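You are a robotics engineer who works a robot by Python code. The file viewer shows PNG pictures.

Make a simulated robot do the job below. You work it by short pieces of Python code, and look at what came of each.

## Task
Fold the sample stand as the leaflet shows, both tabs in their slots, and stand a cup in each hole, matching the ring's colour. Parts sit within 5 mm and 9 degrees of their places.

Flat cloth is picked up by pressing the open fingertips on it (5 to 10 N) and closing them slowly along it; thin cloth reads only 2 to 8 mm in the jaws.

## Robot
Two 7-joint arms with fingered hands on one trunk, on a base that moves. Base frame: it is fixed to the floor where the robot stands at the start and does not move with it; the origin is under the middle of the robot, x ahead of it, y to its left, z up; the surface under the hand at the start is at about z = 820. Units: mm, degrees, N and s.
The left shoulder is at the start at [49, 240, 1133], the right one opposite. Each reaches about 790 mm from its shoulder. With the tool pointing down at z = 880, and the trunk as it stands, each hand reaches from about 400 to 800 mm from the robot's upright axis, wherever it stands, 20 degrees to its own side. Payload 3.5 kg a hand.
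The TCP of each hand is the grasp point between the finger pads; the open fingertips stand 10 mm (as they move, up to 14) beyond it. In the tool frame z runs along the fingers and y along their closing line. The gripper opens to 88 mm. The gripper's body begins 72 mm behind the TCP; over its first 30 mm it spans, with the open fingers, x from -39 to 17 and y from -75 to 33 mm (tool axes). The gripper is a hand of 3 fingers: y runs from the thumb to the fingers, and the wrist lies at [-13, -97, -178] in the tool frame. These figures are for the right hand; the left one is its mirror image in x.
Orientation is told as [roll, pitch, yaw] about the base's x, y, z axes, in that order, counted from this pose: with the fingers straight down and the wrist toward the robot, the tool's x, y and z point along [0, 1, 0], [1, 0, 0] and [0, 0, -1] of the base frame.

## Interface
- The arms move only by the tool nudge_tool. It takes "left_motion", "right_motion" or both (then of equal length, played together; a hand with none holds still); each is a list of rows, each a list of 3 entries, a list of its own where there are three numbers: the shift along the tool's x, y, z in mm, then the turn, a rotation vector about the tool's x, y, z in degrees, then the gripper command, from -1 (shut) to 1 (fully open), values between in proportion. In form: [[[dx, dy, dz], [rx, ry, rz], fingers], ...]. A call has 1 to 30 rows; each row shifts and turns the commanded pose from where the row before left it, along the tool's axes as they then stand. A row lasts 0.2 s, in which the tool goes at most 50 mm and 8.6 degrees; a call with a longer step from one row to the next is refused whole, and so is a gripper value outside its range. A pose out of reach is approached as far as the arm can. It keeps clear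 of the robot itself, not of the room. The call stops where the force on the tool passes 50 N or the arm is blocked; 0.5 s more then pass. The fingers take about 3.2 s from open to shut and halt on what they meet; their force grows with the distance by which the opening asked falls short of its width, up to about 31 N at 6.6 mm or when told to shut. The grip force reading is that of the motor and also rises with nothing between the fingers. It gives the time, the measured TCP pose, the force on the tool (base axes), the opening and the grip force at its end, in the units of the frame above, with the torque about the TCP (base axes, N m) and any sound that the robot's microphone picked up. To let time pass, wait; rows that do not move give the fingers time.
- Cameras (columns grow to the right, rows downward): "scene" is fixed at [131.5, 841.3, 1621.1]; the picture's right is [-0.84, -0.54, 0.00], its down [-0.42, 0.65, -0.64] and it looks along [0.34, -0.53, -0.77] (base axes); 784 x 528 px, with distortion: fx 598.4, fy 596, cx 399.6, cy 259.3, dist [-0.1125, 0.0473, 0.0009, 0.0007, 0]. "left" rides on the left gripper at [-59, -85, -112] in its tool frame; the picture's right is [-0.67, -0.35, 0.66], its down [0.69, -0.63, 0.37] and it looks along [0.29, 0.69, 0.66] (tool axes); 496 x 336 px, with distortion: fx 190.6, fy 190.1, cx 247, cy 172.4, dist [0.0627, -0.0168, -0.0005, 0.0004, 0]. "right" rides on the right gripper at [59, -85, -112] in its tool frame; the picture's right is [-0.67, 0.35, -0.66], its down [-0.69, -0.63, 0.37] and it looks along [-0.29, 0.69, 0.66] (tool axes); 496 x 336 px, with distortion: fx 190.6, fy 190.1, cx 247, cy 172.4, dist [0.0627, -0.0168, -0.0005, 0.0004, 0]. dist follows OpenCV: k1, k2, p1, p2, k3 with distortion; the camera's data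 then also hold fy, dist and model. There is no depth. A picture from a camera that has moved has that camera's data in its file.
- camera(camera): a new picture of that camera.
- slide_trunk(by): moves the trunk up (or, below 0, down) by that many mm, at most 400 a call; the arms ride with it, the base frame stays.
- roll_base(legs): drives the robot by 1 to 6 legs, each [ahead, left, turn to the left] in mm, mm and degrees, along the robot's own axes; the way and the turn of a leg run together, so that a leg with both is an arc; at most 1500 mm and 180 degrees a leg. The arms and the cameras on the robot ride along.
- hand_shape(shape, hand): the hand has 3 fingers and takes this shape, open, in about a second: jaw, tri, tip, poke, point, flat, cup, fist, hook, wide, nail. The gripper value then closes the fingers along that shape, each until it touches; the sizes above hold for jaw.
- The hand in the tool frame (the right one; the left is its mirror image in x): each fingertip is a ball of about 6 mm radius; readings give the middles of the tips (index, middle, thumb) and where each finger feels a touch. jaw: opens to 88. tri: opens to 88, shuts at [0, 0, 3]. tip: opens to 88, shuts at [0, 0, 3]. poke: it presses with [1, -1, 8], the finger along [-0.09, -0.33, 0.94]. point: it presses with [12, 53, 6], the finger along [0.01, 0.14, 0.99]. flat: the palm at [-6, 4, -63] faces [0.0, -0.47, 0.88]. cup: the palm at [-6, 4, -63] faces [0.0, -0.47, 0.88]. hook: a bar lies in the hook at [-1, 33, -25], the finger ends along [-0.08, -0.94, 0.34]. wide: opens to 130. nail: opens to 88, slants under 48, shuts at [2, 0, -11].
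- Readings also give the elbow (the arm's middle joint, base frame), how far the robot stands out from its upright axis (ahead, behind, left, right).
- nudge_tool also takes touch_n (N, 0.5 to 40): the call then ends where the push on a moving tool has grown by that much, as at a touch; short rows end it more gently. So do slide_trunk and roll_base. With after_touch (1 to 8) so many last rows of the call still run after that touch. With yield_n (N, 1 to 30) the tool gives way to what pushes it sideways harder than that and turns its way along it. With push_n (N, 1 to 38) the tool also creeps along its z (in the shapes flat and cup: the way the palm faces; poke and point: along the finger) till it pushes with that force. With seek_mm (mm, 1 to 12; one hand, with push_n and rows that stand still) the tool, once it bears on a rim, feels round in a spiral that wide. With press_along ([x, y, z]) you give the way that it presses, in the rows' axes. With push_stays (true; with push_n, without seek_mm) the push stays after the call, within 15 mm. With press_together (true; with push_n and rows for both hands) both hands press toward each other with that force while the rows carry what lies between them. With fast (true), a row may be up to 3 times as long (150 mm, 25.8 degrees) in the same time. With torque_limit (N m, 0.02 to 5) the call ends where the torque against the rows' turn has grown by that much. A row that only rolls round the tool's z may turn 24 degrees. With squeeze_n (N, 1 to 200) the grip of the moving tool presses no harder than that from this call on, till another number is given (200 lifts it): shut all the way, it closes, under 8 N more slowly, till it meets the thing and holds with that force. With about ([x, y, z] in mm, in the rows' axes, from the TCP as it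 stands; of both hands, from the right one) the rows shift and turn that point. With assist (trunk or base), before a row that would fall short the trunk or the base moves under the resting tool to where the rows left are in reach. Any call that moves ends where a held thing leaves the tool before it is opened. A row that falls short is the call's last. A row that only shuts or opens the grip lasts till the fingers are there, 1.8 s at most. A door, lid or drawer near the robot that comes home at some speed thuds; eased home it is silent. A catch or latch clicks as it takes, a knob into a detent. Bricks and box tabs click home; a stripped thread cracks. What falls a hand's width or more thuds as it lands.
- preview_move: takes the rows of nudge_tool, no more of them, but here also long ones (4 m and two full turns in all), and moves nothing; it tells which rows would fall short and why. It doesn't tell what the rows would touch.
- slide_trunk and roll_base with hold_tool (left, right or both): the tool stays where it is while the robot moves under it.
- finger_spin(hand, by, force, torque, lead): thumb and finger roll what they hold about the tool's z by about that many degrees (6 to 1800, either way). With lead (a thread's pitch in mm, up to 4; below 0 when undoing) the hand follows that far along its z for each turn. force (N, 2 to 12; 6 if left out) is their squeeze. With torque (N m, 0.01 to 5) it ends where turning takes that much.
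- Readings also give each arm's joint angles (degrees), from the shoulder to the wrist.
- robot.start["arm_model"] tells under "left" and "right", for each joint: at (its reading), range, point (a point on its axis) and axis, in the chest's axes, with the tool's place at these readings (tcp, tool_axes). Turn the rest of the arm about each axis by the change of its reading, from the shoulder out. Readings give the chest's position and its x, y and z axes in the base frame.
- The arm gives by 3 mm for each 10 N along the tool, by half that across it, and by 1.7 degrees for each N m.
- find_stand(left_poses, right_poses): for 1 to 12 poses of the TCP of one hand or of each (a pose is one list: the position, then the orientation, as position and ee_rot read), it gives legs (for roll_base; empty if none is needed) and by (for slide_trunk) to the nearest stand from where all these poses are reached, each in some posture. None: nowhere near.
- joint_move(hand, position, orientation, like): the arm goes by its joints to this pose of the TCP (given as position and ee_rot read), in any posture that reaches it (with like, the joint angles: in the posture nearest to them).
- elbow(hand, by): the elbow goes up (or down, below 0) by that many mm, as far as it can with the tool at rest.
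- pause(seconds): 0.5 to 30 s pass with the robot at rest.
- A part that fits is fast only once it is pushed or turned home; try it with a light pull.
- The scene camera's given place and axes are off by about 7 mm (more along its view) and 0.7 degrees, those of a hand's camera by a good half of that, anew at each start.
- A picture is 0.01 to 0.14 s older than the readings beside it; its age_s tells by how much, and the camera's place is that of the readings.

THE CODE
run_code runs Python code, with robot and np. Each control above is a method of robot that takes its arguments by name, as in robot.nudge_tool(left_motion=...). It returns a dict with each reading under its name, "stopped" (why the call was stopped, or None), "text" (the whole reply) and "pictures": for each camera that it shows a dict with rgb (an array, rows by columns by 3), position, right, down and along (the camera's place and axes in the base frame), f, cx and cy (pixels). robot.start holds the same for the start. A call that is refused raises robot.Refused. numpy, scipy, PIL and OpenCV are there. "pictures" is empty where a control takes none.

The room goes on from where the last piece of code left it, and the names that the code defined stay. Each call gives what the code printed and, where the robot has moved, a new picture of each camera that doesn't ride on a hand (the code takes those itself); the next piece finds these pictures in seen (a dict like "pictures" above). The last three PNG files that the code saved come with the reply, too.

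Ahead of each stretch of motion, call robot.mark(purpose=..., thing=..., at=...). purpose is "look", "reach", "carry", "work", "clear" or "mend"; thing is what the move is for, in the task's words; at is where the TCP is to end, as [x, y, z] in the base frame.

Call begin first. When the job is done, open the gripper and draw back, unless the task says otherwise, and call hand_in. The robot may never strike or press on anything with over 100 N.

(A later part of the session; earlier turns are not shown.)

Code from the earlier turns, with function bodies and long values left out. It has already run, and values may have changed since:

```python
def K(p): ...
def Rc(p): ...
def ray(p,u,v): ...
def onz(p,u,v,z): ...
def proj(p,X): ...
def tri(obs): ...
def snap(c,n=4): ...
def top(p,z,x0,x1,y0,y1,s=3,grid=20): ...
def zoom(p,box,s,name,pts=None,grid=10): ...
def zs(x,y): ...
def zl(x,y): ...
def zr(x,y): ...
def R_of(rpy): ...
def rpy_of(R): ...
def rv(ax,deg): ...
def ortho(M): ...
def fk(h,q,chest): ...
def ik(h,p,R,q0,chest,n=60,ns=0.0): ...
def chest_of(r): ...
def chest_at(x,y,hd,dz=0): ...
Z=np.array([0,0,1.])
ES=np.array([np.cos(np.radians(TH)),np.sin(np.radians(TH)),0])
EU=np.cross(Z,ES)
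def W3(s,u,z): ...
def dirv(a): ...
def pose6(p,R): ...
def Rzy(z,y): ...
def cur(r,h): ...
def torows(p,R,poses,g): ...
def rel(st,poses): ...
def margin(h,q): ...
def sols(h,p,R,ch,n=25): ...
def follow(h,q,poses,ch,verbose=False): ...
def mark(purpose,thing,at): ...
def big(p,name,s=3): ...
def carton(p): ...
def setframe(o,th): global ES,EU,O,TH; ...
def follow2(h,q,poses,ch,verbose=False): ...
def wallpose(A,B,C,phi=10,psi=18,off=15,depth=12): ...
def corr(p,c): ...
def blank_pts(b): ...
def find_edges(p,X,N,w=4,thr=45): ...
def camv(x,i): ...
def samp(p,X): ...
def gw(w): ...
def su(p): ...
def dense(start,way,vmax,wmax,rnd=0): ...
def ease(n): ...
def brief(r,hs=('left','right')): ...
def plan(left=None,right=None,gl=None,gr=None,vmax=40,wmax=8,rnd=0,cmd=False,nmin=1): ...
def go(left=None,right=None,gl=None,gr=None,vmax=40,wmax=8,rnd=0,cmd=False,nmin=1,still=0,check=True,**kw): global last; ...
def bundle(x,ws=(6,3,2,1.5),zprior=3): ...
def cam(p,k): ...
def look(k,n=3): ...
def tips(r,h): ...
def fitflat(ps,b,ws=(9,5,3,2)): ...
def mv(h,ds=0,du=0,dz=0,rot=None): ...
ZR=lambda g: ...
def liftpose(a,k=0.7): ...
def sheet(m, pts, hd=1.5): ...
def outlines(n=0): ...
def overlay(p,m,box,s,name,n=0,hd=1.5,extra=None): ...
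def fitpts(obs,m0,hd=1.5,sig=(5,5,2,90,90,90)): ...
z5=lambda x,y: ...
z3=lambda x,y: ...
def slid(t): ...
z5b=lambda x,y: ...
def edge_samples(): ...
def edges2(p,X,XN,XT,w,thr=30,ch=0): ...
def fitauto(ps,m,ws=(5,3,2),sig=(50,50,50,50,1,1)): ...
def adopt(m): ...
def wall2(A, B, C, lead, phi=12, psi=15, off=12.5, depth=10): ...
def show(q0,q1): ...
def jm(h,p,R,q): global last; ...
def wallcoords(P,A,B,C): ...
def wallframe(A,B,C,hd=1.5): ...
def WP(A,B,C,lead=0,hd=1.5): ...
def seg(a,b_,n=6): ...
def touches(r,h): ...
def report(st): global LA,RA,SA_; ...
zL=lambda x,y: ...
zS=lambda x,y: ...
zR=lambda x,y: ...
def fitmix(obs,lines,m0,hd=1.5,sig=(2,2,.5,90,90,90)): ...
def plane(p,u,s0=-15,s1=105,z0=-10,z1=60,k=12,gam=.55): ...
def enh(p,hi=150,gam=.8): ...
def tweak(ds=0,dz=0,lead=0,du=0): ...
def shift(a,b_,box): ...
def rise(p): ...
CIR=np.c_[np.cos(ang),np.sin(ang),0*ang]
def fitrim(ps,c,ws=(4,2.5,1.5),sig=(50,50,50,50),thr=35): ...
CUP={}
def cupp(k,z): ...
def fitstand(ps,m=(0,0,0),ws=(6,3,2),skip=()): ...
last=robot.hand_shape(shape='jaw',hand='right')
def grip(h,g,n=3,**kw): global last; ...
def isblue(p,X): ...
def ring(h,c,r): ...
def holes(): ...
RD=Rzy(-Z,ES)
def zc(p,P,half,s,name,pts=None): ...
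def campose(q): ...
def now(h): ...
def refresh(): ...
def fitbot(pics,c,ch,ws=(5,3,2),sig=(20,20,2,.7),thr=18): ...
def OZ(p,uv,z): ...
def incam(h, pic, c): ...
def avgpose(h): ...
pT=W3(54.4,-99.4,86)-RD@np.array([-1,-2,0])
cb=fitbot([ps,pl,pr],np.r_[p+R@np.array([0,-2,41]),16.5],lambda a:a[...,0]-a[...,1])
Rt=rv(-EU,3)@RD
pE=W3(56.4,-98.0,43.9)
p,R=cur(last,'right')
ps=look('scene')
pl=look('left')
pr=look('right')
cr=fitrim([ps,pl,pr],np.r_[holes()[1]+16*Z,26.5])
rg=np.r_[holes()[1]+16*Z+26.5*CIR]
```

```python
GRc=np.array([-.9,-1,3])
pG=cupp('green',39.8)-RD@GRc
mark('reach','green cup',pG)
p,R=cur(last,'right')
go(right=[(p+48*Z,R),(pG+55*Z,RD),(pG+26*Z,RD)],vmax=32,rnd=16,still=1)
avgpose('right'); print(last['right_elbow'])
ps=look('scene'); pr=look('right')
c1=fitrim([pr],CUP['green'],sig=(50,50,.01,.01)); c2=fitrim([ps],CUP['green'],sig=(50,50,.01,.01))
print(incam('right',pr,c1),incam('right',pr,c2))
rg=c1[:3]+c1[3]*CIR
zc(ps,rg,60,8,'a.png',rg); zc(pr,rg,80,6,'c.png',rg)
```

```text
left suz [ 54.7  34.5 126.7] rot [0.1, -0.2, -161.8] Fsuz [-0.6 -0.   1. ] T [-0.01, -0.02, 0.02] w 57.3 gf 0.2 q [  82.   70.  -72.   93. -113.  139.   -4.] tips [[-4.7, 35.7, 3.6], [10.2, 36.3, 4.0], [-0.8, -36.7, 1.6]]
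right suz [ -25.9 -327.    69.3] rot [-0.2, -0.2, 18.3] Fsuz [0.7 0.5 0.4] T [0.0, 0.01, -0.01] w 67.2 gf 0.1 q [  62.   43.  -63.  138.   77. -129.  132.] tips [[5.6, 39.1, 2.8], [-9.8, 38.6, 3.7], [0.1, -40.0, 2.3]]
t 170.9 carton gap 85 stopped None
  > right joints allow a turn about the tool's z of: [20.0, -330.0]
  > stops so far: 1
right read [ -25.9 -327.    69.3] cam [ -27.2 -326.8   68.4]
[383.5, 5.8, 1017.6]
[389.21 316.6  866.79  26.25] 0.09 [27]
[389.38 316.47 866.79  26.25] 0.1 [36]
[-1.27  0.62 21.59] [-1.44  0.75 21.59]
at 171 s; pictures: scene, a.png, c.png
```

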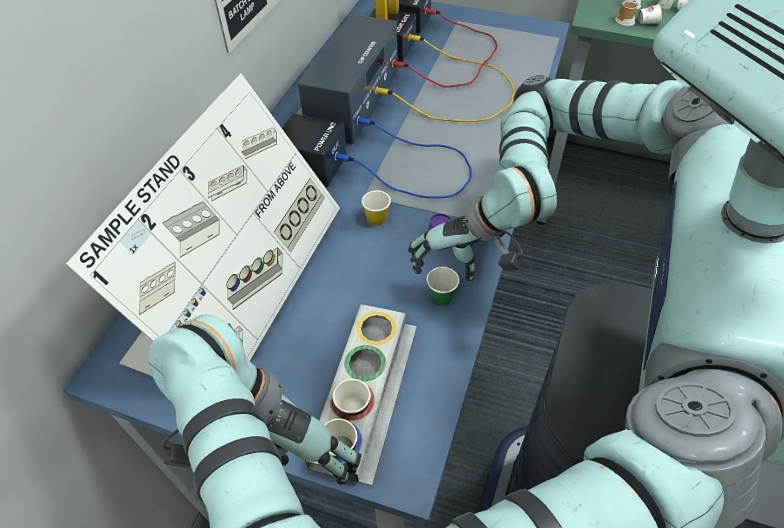

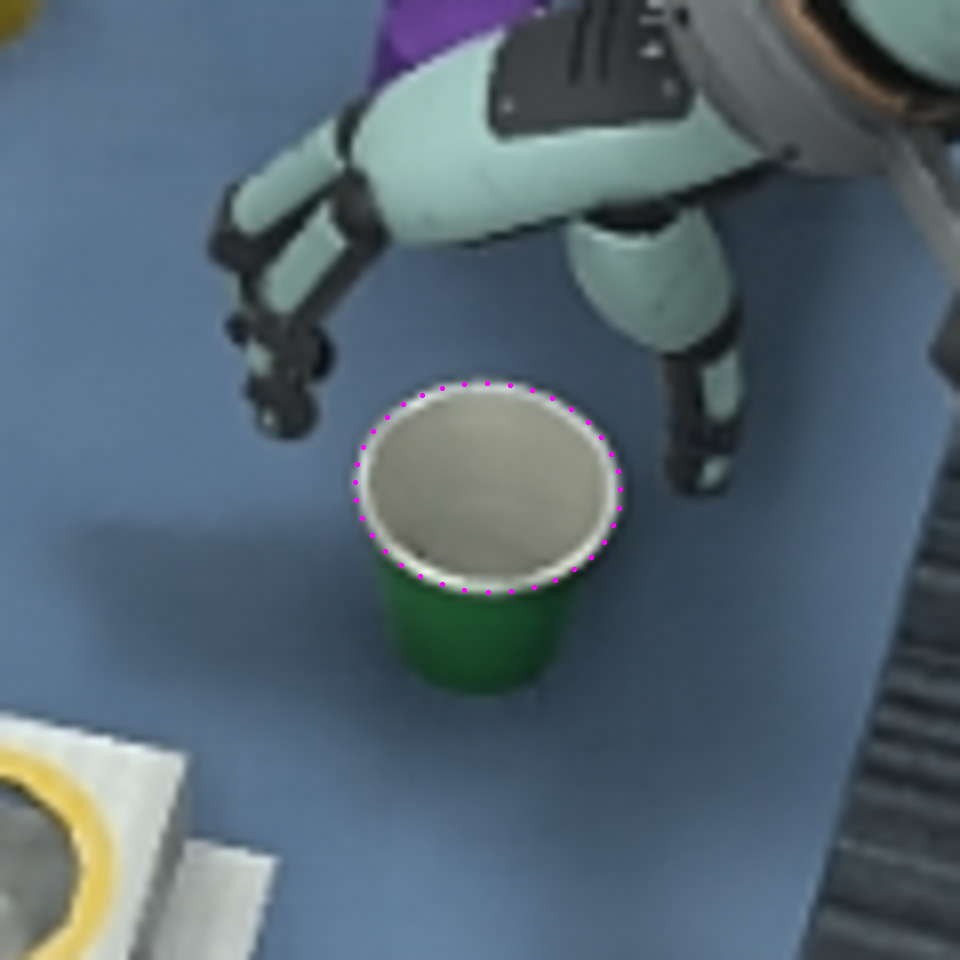

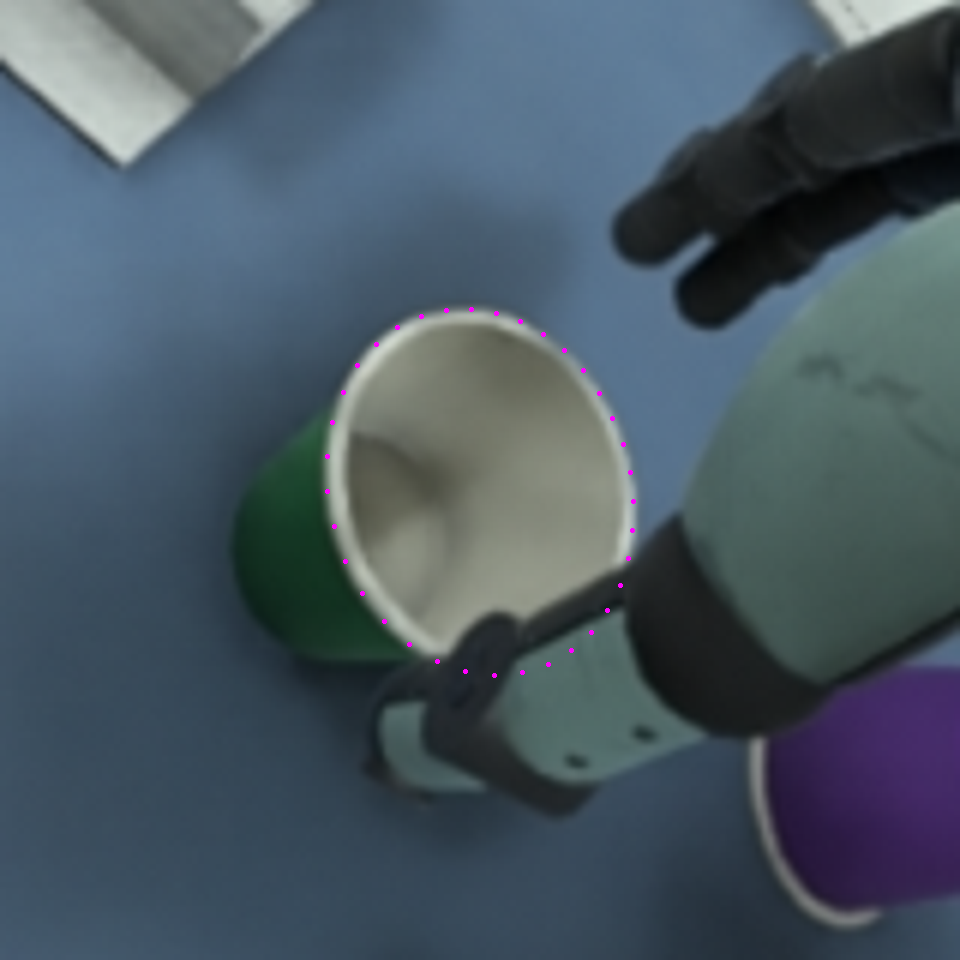

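```python
CUP['green'][:2]=(c1[:2]+c2[:2])/2
pG=cupp('green',39.8)-RD@GRc
mark('reach','green cup',pG)
go(right=[(pG,RD)],vmax=14)
pr=look('right',1)
c1=fitrim([pr],CUP['green'],sig=(50,50,.01,.01)); d=incam('right',pr,c1); print(d)
if np.hypot(d[0]+.9,d[1]+1)<3.5 and not last['stopped']:
    grip('right',gw(38),n=2,squeeze_n=3)
avgpose('right')
ps=look('scene'); pr=look('right')
rg=c1[:3]+c1[3]*CIR
zc(ps,rg,60,8,'a.png',rg); zc(pr,rg,80,6,'c.png',rg)
```

```text
left suz [ 54.6  34.4 126.8] rot [0.1, -0.2, -161.8] Fsuz [ 0.  -0.9  0.3] T [0.02, 0.01, -0.02] w 57.3 gf 0.0 q [  82.   70.  -72.   93. -113.  139.   -4.] tips [[-4.7, 35.7, 3.6], [10.2, 36.3, 4.0], [-0.8, -36.7, 1.6]]
right suz [ -25.9 -326.5   43.3] rot [-0.2, -0.2, 18.3] Fsuz [ 0.3 -0.1 -0.2] T [-0.03, -0.01, 0.0] w 67.2 gf 0.0 q [  58.   43.  -65.  136.   70. -125.  128.] tips [[5.6, 39.1, 2.8], [-9.8, 38.6, 3.7], [0.1, -40.0, 2.3]]
t 171.7 carton gap 85 stopped None
  > right joints allow a turn about the tool's z of: [20.0, -330.0]
  > stops so far: 1
[390.52 318.55 866.79  26.25] 0.21 [22]
[-1.71  0.23 -3.67]
right suz [ -25.9 -326.6   43.4] rot [-0.2, -0.2, 18.3] Fsuz [-0.1  0.6  0.1] T [0.01, -0.01, 0.0] w 40.5 gf 3.6 q [  58.   43.  -65.  136.   70. -125.  128.] tips [[4.9, 25.1, 3.1], [-9.5, 24.8, 3.0], [0.0, -27.9, 1.6]]
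t 173.2 carton gap 85 stopped None
  > left_mean force: [0.26, -0.03, -0.02]
  > right_mean force: [0.17, 0.1, -0.01]
  > right_touch: [[4.0, 22.1, 0.9], [-9.2, 21.8, 2.7], [0.1, -23.9, -0.5]]
  > right joints allow a turn about the tool's z of: [20.0, -330.0]
  > stops so far: 1
right read [ -25.9 -326.6   43.4] cam [ -24.8 -325.    43.2]
at 173 s; pictures: scene, a.png, c.png
```

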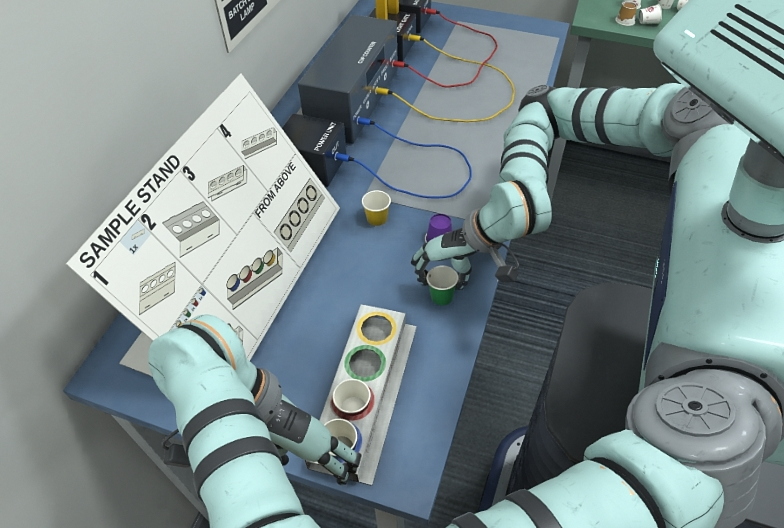

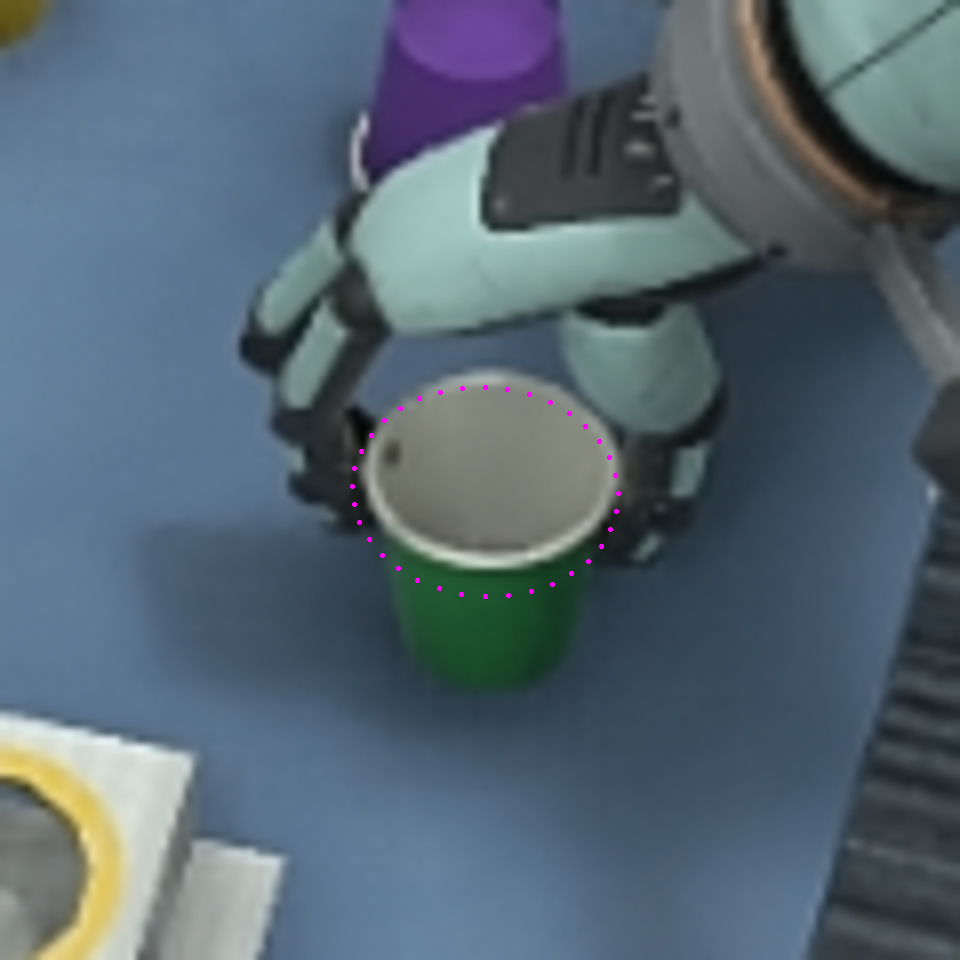

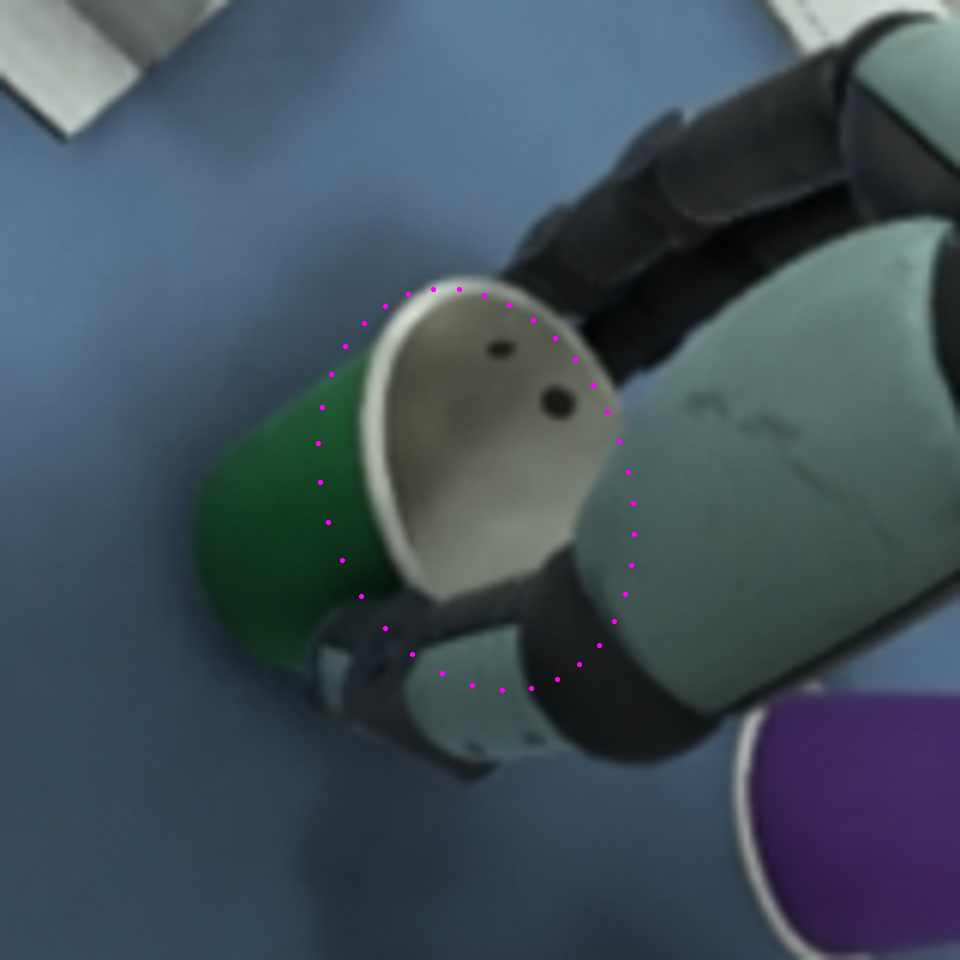

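```python
last['right_position']=list(W3(-25.7,-326.6,43.2))
p,R=cur(last,'right')
pT=W3(54.4,-161.4,84)-RD@np.array([-1,-1.5,0])
mark('carry','green cup',pT-40*Z)
go(right=[(p+60*Z,RD),(pT+20*Z,RD),(pT,RD)],vmax=28,rnd=18,still=1)
avgpose('right'); print('target',su(pT))
ps=look('scene'); pl=look('left'); pr=look('right')
p,R=cur(last,'right')
cb=fitbot([ps,pl,pr],np.r_[p+R@np.array([-1,-2,39]),16.5],lambda a:a[...,1]-a[...,0],thr=10)
print('in tool',R.T@(cb[:3]-p))
m=fitstand([ps,pl],(0,0,0),skip=(0,1)); m=fitstand([pr],(0,0,0),skip=(0,1))
cr=fitrim([ps,pl,pr],np.r_[p+R@np.array([-1,-1.5,-8]),24.5]); print('rim',su(cr[:3]))
rg=np.r_[cb[:3]+cb[3]*CIR,cr[:3]+cr[3]*CIR,holes()[2]+23.2*CIR]
zc(ps,rg,60,8,'a.png',rg); zc(pl,rg,60,8,'b.png',rg); zc(pr,rg,80,6,'c.png',rg)
```

```text
left suz [ 54.8  34.8 126.6] rot [0.1, -0.2, -161.8] Fsuz [-0.1 -1.5  0.4] T [0.02, -0.02, 0.01] w 57.3 gf 0.2 q [  82.   70.  -72.   93. -113.  139.   -3.] tips [[-4.7, 35.7, 3.6], [10.2, 36.3, 4.0], [-0.8, -36.7, 1.6]]
right suz [  55.4 -158.4   84.2] rot [0.0, 0.5, 18.4] Fsuz [-1.   0.2  0.1] T [0.01, -0.03, 0.03] w 38.4 gf 1.6 q [  78.   13.  -64.  101.   76. -124.  127.] tips [[4.8, 24.1, 3.5], [-10.7, 23.8, 2.5], [0.9, -27.0, 2.9]]
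t 176.5 carton gap 85 stopped None
  > right_touch: [[4.0, 19.4, 2.1], [-8.9, 18.1, 2.2], [-0.3, -21.9, 0.6]]
  > right joints allow a turn about the tool's z of: [30.0, -170.0]
  > stops so far: 1
right read [  55.4 -158.4   84.2] cam [  56.4 -158.4   82.5]
target [  55.9 -160.4   84. ]
bottom [  54.5 -156.5   47. ] 17.5 0.28 [13, 13, 12]
in tool [ 1.9  -1.06 36.37]
stand [ 0.9  -0.23 -0.33] 0.26 [47, 37]
stand [ 0.73  1.03 -0.19] 0.3 [70]
[414.4  503.4  913.62  22.85] 0.28 [27, 17, 17]
rim [  56.43 -158.78   93.62]
at 176 s; pictures: scene, a.png, b.png, c.png
```

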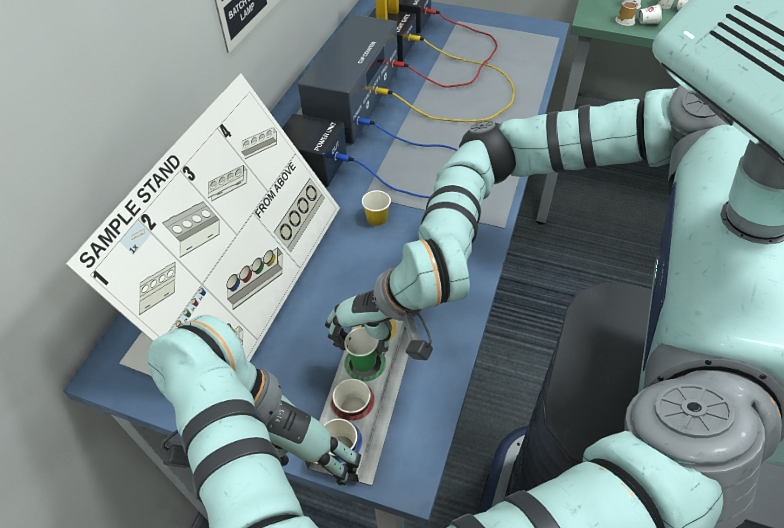

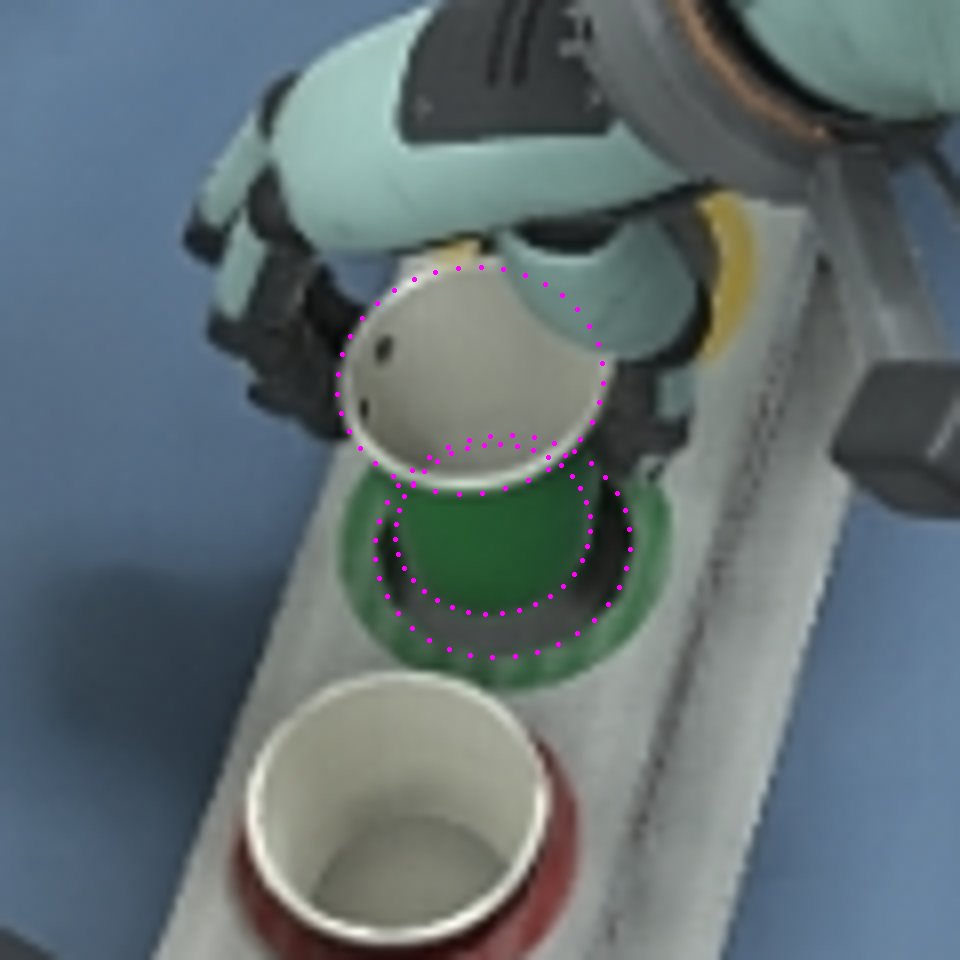

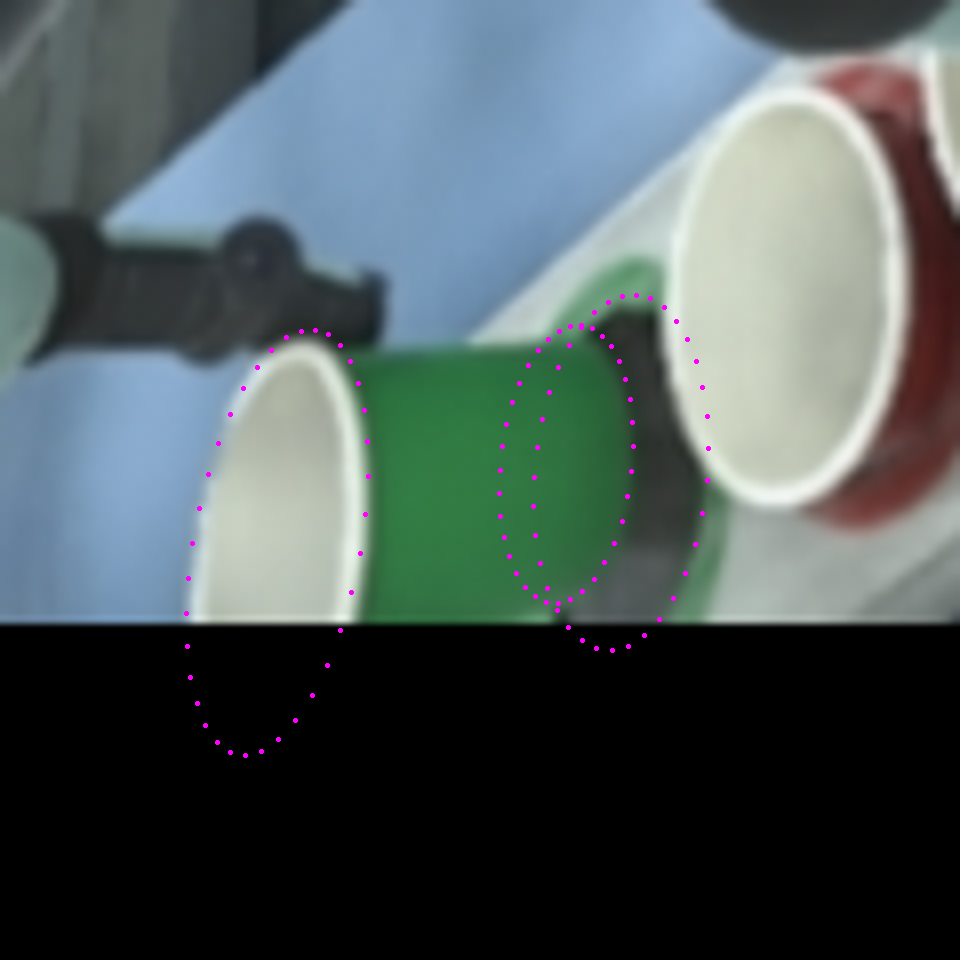

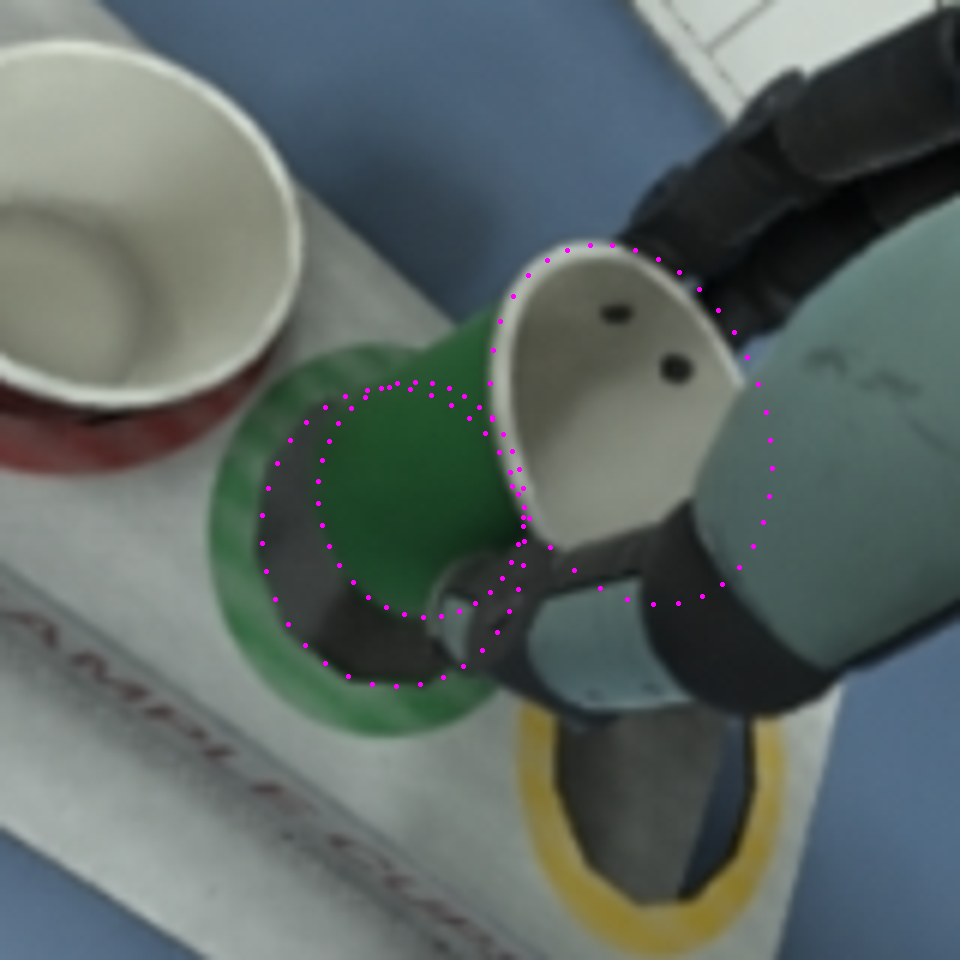

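```python
Rt=rv(-EU,1.5)@RD
pE=W3(55.0,-159.5,43.7)
mark('carry','green cup',pE)
go(right=[(W3(55.0,-159.5,72),Rt),(pE,Rt)],vmax=10,rnd=3,still=2)
avgpose('right')
ps=look('scene'); pl=look('left'); pr=look('right')
m=fitstand([ps,pl],(0,0,0),skip=(0,1,2))
rg=np.r_[holes()[2]+16*Z+25*CIR,holes()[2]+23.2*CIR]
zc(ps,rg,60,8,'a.png',rg); zc(pr,rg,80,6,'c.png',rg)
```

```text
left suz [ 54.8  34.8 126.6] rot [0.1, -0.2, -161.8] Fsuz [-0.5  0.3 -0.7] T [-0.01, 0.0, -0.02] w 57.3 gf 0.0 q [  82.   70.  -72.   93. -113.  139.   -3.] tips [[-4.7, 35.7, 3.6], [10.2, 36.3, 4.0], [-0.8, -36.7, 1.6]]
right suz [  56.5 -160.8   43.5] rot [0.1, -1.5, 18.3] Fsuz [ 0.4 -0.4  0.1] T [-0.01, -0.02, -0.02] w 38.2 gf 1.8 q [  74.   13.  -68.  100.   66. -119.  125.] tips [[4.8, 24.1, 3.5], [-9.3, 24.4, 3.1], [0.9, -27.0, 2.9]]
t 178.4 carton gap 85 stopped None
  > left_mean force: [-0.3, -0.03, 0.07]
  > right_mean force: [-0.18, -0.04, 0.15]
  > right_touch: [[5.0, 19.7, 1.9], [-7.9, 18.8, 2.3], [-0.1, -22.0, 0.2]]
  > right joints allow a turn about the tool's z of: [30.0, -170.0]
  > stops so far: 1
right read [  56.5 -160.8   43.5] cam [  55.5 -160.9   43.3]
stand [ 0.66 -0.34 -0.05] 0.27 [39, 33]
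at 178 s; pictures: scene, a.png, c.png
```

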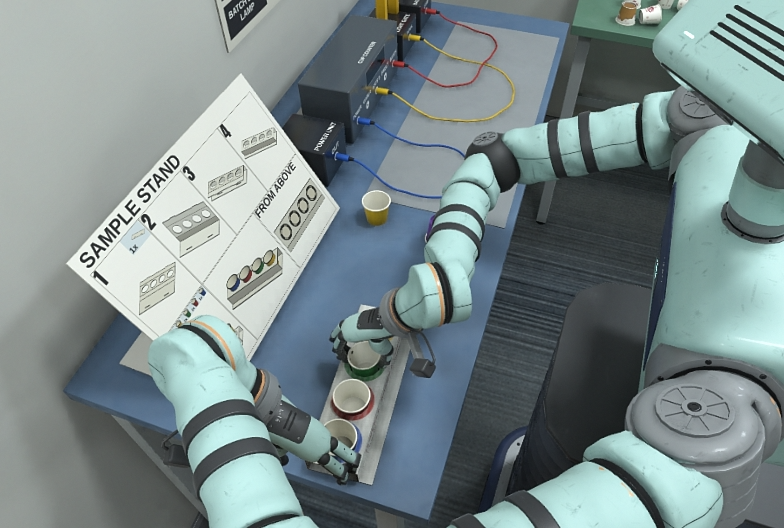

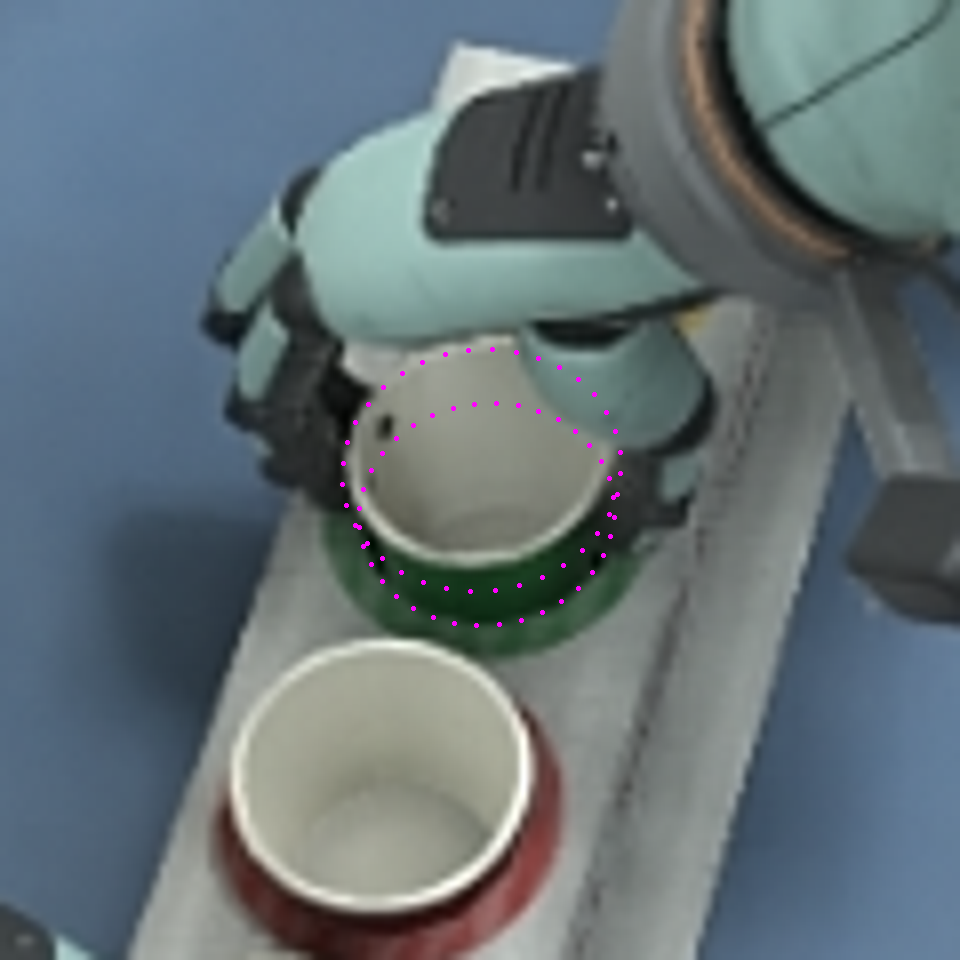

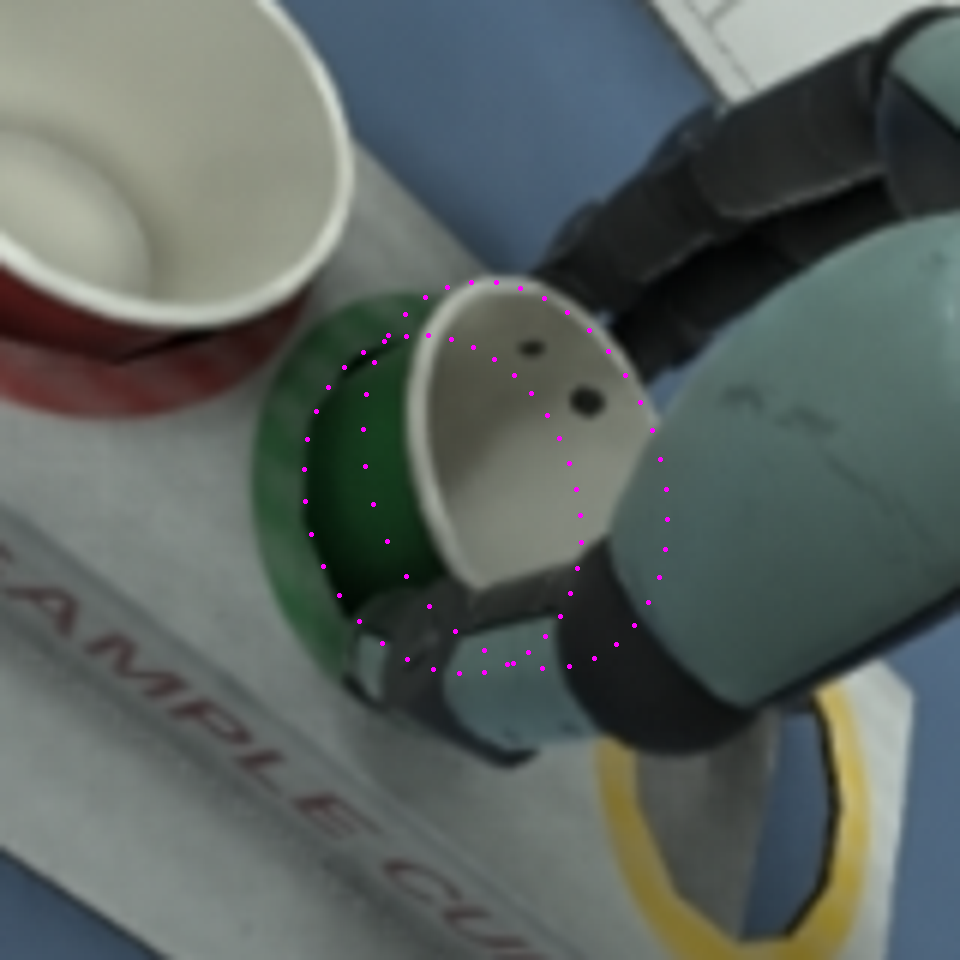

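```python
p,R=cur(last,'right')
mark('clear','green cup',p+45*Z)
grip('right',gw(66),n=1)
ps=look('scene',1); pr=look('right',1)
cr=fitrim([ps,pr],np.r_[holes()[2]+16*Z,26.5]); s_=su(cr[:3]); print('rim',s_)
rg=np.r_[holes()[2]+16*Z+26.5*CIR]; zc(pr,rg,80,6,'b.png',rg)
if abs(s_[2]-49.6)<2.5:
    pG=cupp('yellow',39.8)-RD@GRc
    mark('reach','yellow cup',pG)
    p,R=cur(last,'right')
    go(right=[(p+48*Z,R),(pG+55*Z,RD),(pG+26*Z,RD)],vmax=34,rnd=16,still=1)
    avgpose('right'); print(last['right_elbow'],'target',su(pG))
    ps=look('scene'); pr=look('right')
    CUP['yellow'][2:]=(866.9,26.5)
    c1=fitrim([pr],CUP['yellow'],sig=(50,50,.01,.01)); c2=fitrim([ps],CUP['yellow'],sig=(50,50,.01,.01))
    print(incam('right',pr,c1),incam('right',pr,c2))
    rg=c1[:3]+c1[3]*CIR
    zc(ps,rg,60,8,'a.png',rg); zc(pr,rg,80,6,'c.png',rg)
```

```text
right suz [  56.5 -160.8   43.5] rot [0.1, -1.5, 18.3] Fsuz [-0.4  0.7 -0.4] T [-0.01, -0.02, 0.02] w 66.8 gf 0.1 q [  74.   13.  -68.  100.   66. -119.  125.] tips [[5.3, 38.0, 3.8], [-8.6, 39.0, 3.9], [0.0, -40.1, 3.0]]
t 179.8 carton gap 85 stopped None
  > left_mean force: [-0.03, -0.16, 0.03]
  > right_mean force: [-0.03, 0.02, -0.12]
  > right joints allow a turn about the tool's z of: [30.0, -170.0]
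  > stops so far: 1
[413.69 501.43 869.52  26.33] 0.2 [27, 23]
rim [  55.14 -160.43   49.52]
left suz [ 54.7  34.  126.8] rot [0.0, -0.2, -161.8] Fsuz [-0.2 -0.3 -0.2] T [-0.01, 0.0, 0.02] w 57.3 gf 0.0 q [  82.   70.  -72.   93. -113.  139.   -4.] tips [[-4.7, 35.7, 3.6], [10.2, 36.3, 4.0], [-0.8, -36.7, 1.6]]
right suz [ 126.2 -473.5   70.8] rot [0.3, -0.1, 18.7] Fsuz [-1.4 -0.4 -0.1] T [-0.01, 0.0, -0.01] w 66.9 gf 0.0 q [ 54.  58. -44. 110.  70. -87.  77.] tips [[5.3, 39.2, 4.2], [-8.6, 39.0, 3.9], [0.0, -40.1, 3.0]]
t 183.0 carton gap 83 stopped None
  > right joints allow a turn about the tool's z of: [60.0, -150.0]
  > stops so far: 1
right read [ 126.2 -473.5   70.8] cam [ 124.3 -474.6   69.1]
[356.5, -69.2, 1037.5] target [ 124.62 -473.37   42.8 ]
[577.43 224.35 866.9   26.5 ] 0.11 [27]
[578.08 225.15 866.9   26.5 ] 0.11 [31]
[-0.56 -1.42 22.19] [-0.   -0.55 22.2 ]
at 183 s; pictures: scene, b.png, a.png, c.png
```

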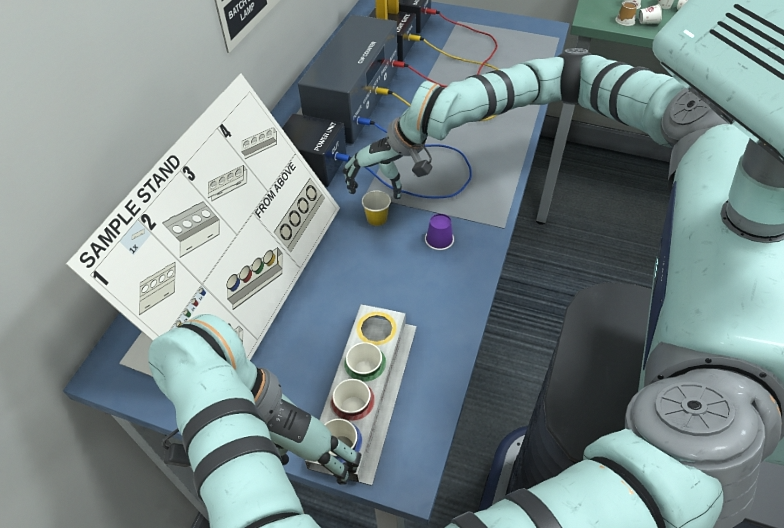

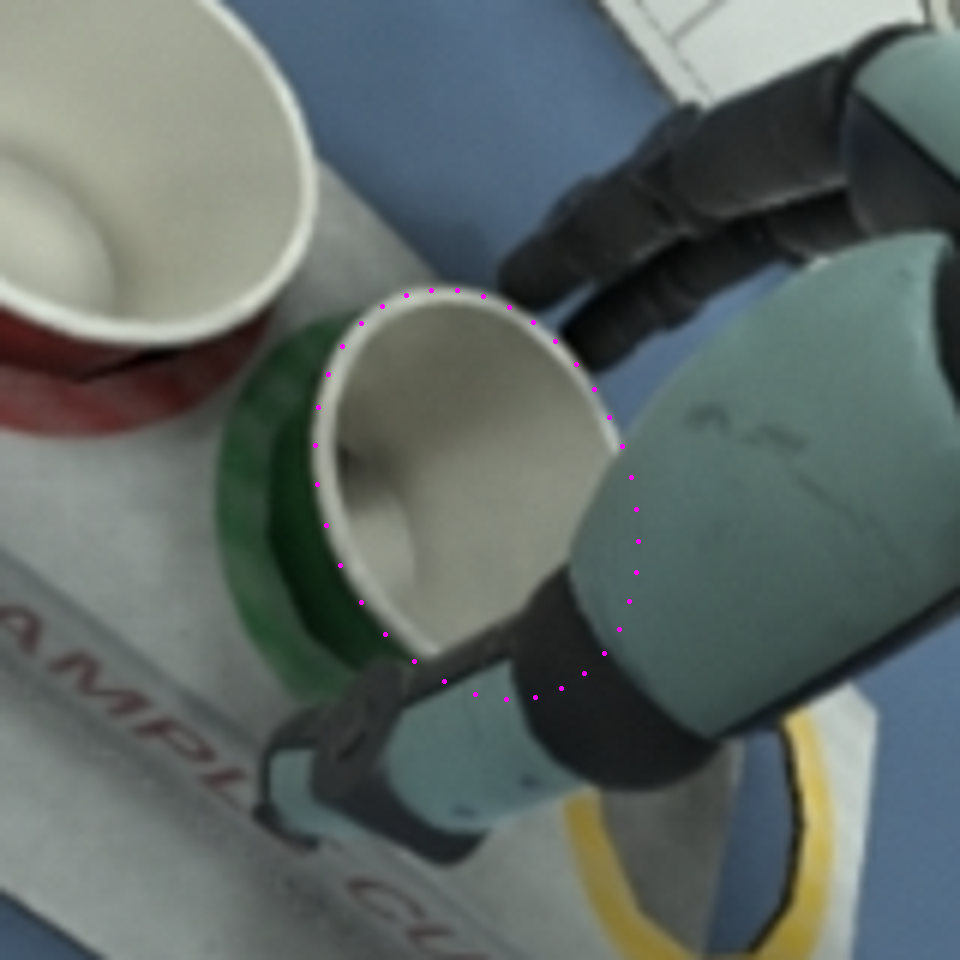

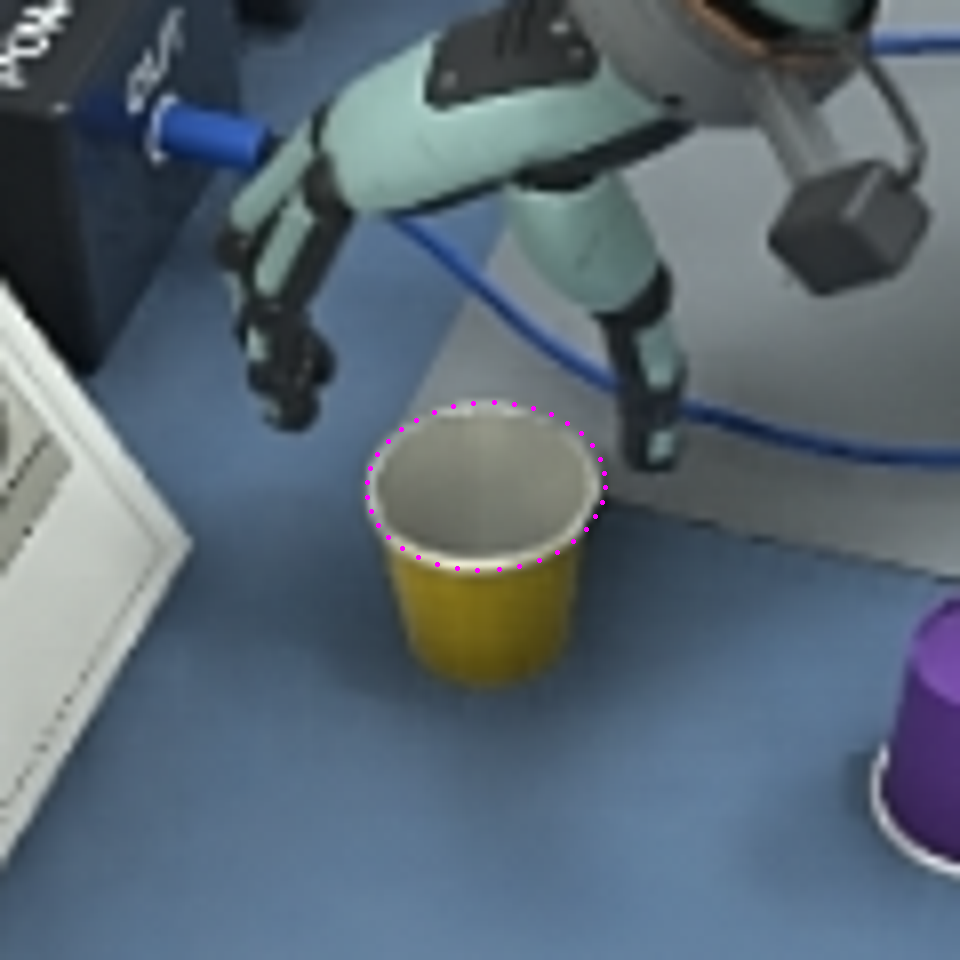

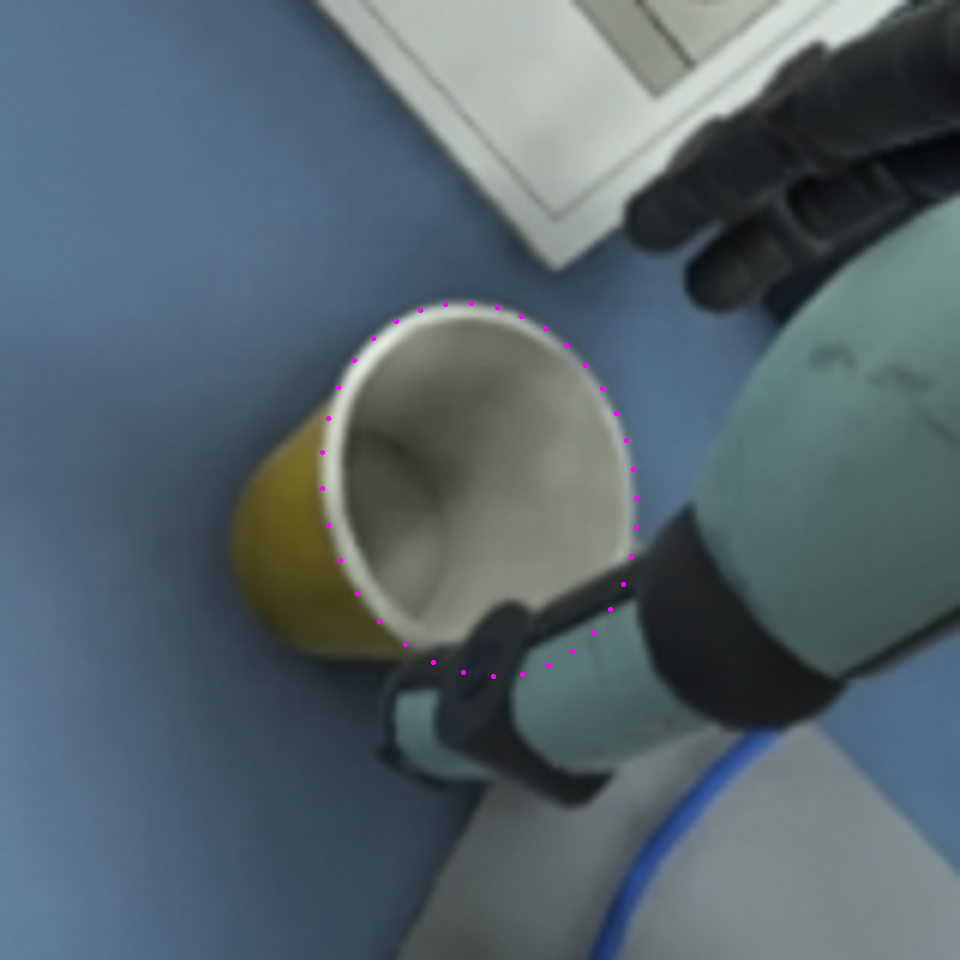

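```python
CUP['yellow'][:2]=(c1[:2]+c2[:2])/2
pG=cupp('yellow',40.2)-RD@GRc
mark('reach','yellow cup',pG)
go(right=[(pG,RD)],vmax=14)
pr=look('right',1)
c1=fitrim([pr],CUP['yellow'],sig=(50,50,.01,.01)); d=incam('right',pr,c1); print(d)
if np.hypot(d[0]+.9,d[1]+1)<3.5 and not last['stopped']:
    grip('right',gw(38),n=2,squeeze_n=3)
avgpose('right')
ps=look('scene'); pr=look('right')
rg=c1[:3]+c1[3]*CIR
zc(ps,rg,60,8,'a.png',rg); zc(pr,rg,80,6,'c.png',rg)
```

```text
left suz [ 55.9  34.4 126.5] rot [0.0, -0.2, -161.8] Fsuz [-0.5  0.1  0.1] T [0.02, 0.0, 0.01] w 57.3 gf 0.0 q [  82.   70.  -72.   93. -113.  139.   -4.] tips [[-4.7, 35.7, 3.6], [10.2, 36.3, 4.0], [-0.8, -36.7, 1.6]]
right suz [ 125.4 -474.2   44. ] rot [-0.2, -0.2, 18.5] Fsuz [-0.   0.2 -0.1] T [0.0, 0.02, -0.02] w 66.9 gf 0.1 q [ 52.  56. -45. 108.  65. -84.  76.] tips [[5.3, 39.2, 4.2], [-8.6, 39.0, 3.9], [0.0, -40.1, 3.0]]
t 183.8 carton gap 83 stopped None
  > right joints allow a turn about the tool's z of: [60.0, -280.0]
  > stops so far: 1
[579.55 224.97 866.9   26.5 ] 0.1 [23]
[-0.43  0.58 -4.34]
right suz [ 125.4 -474.    44.3] rot [-0.2, -0.2, 18.6] Fsuz [ 0.1  0.3 -0.8] T [0.0, 0.03, 0.01] w 40.0 gf 3.3 q [ 52.  56. -45. 108.  65. -84.  76.] tips [[5.1, 26.0, 3.2], [-8.2, 26.7, 3.5], [-0.3, -26.7, 2.7]]
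t 185.5 carton gap 83 stopped None
  > left_mean force: [0.09, -0.1, 0.11]
  > right_mean force: [-0.13, -0.07, -0.06]
  > right_touch: [[3.8, 21.8, 0.4], [-7.3, 20.7, 1.9], [0.0, -22.9, -1.2]]
  > right joints allow a turn about the tool's z of: [60.0, -280.0]
  > stops so far: 1
right read [ 125.4 -474.    44.3] cam [ 124.7 -474.4   42.9]
at 186 s; pictures: scene, a.png, c.png
```

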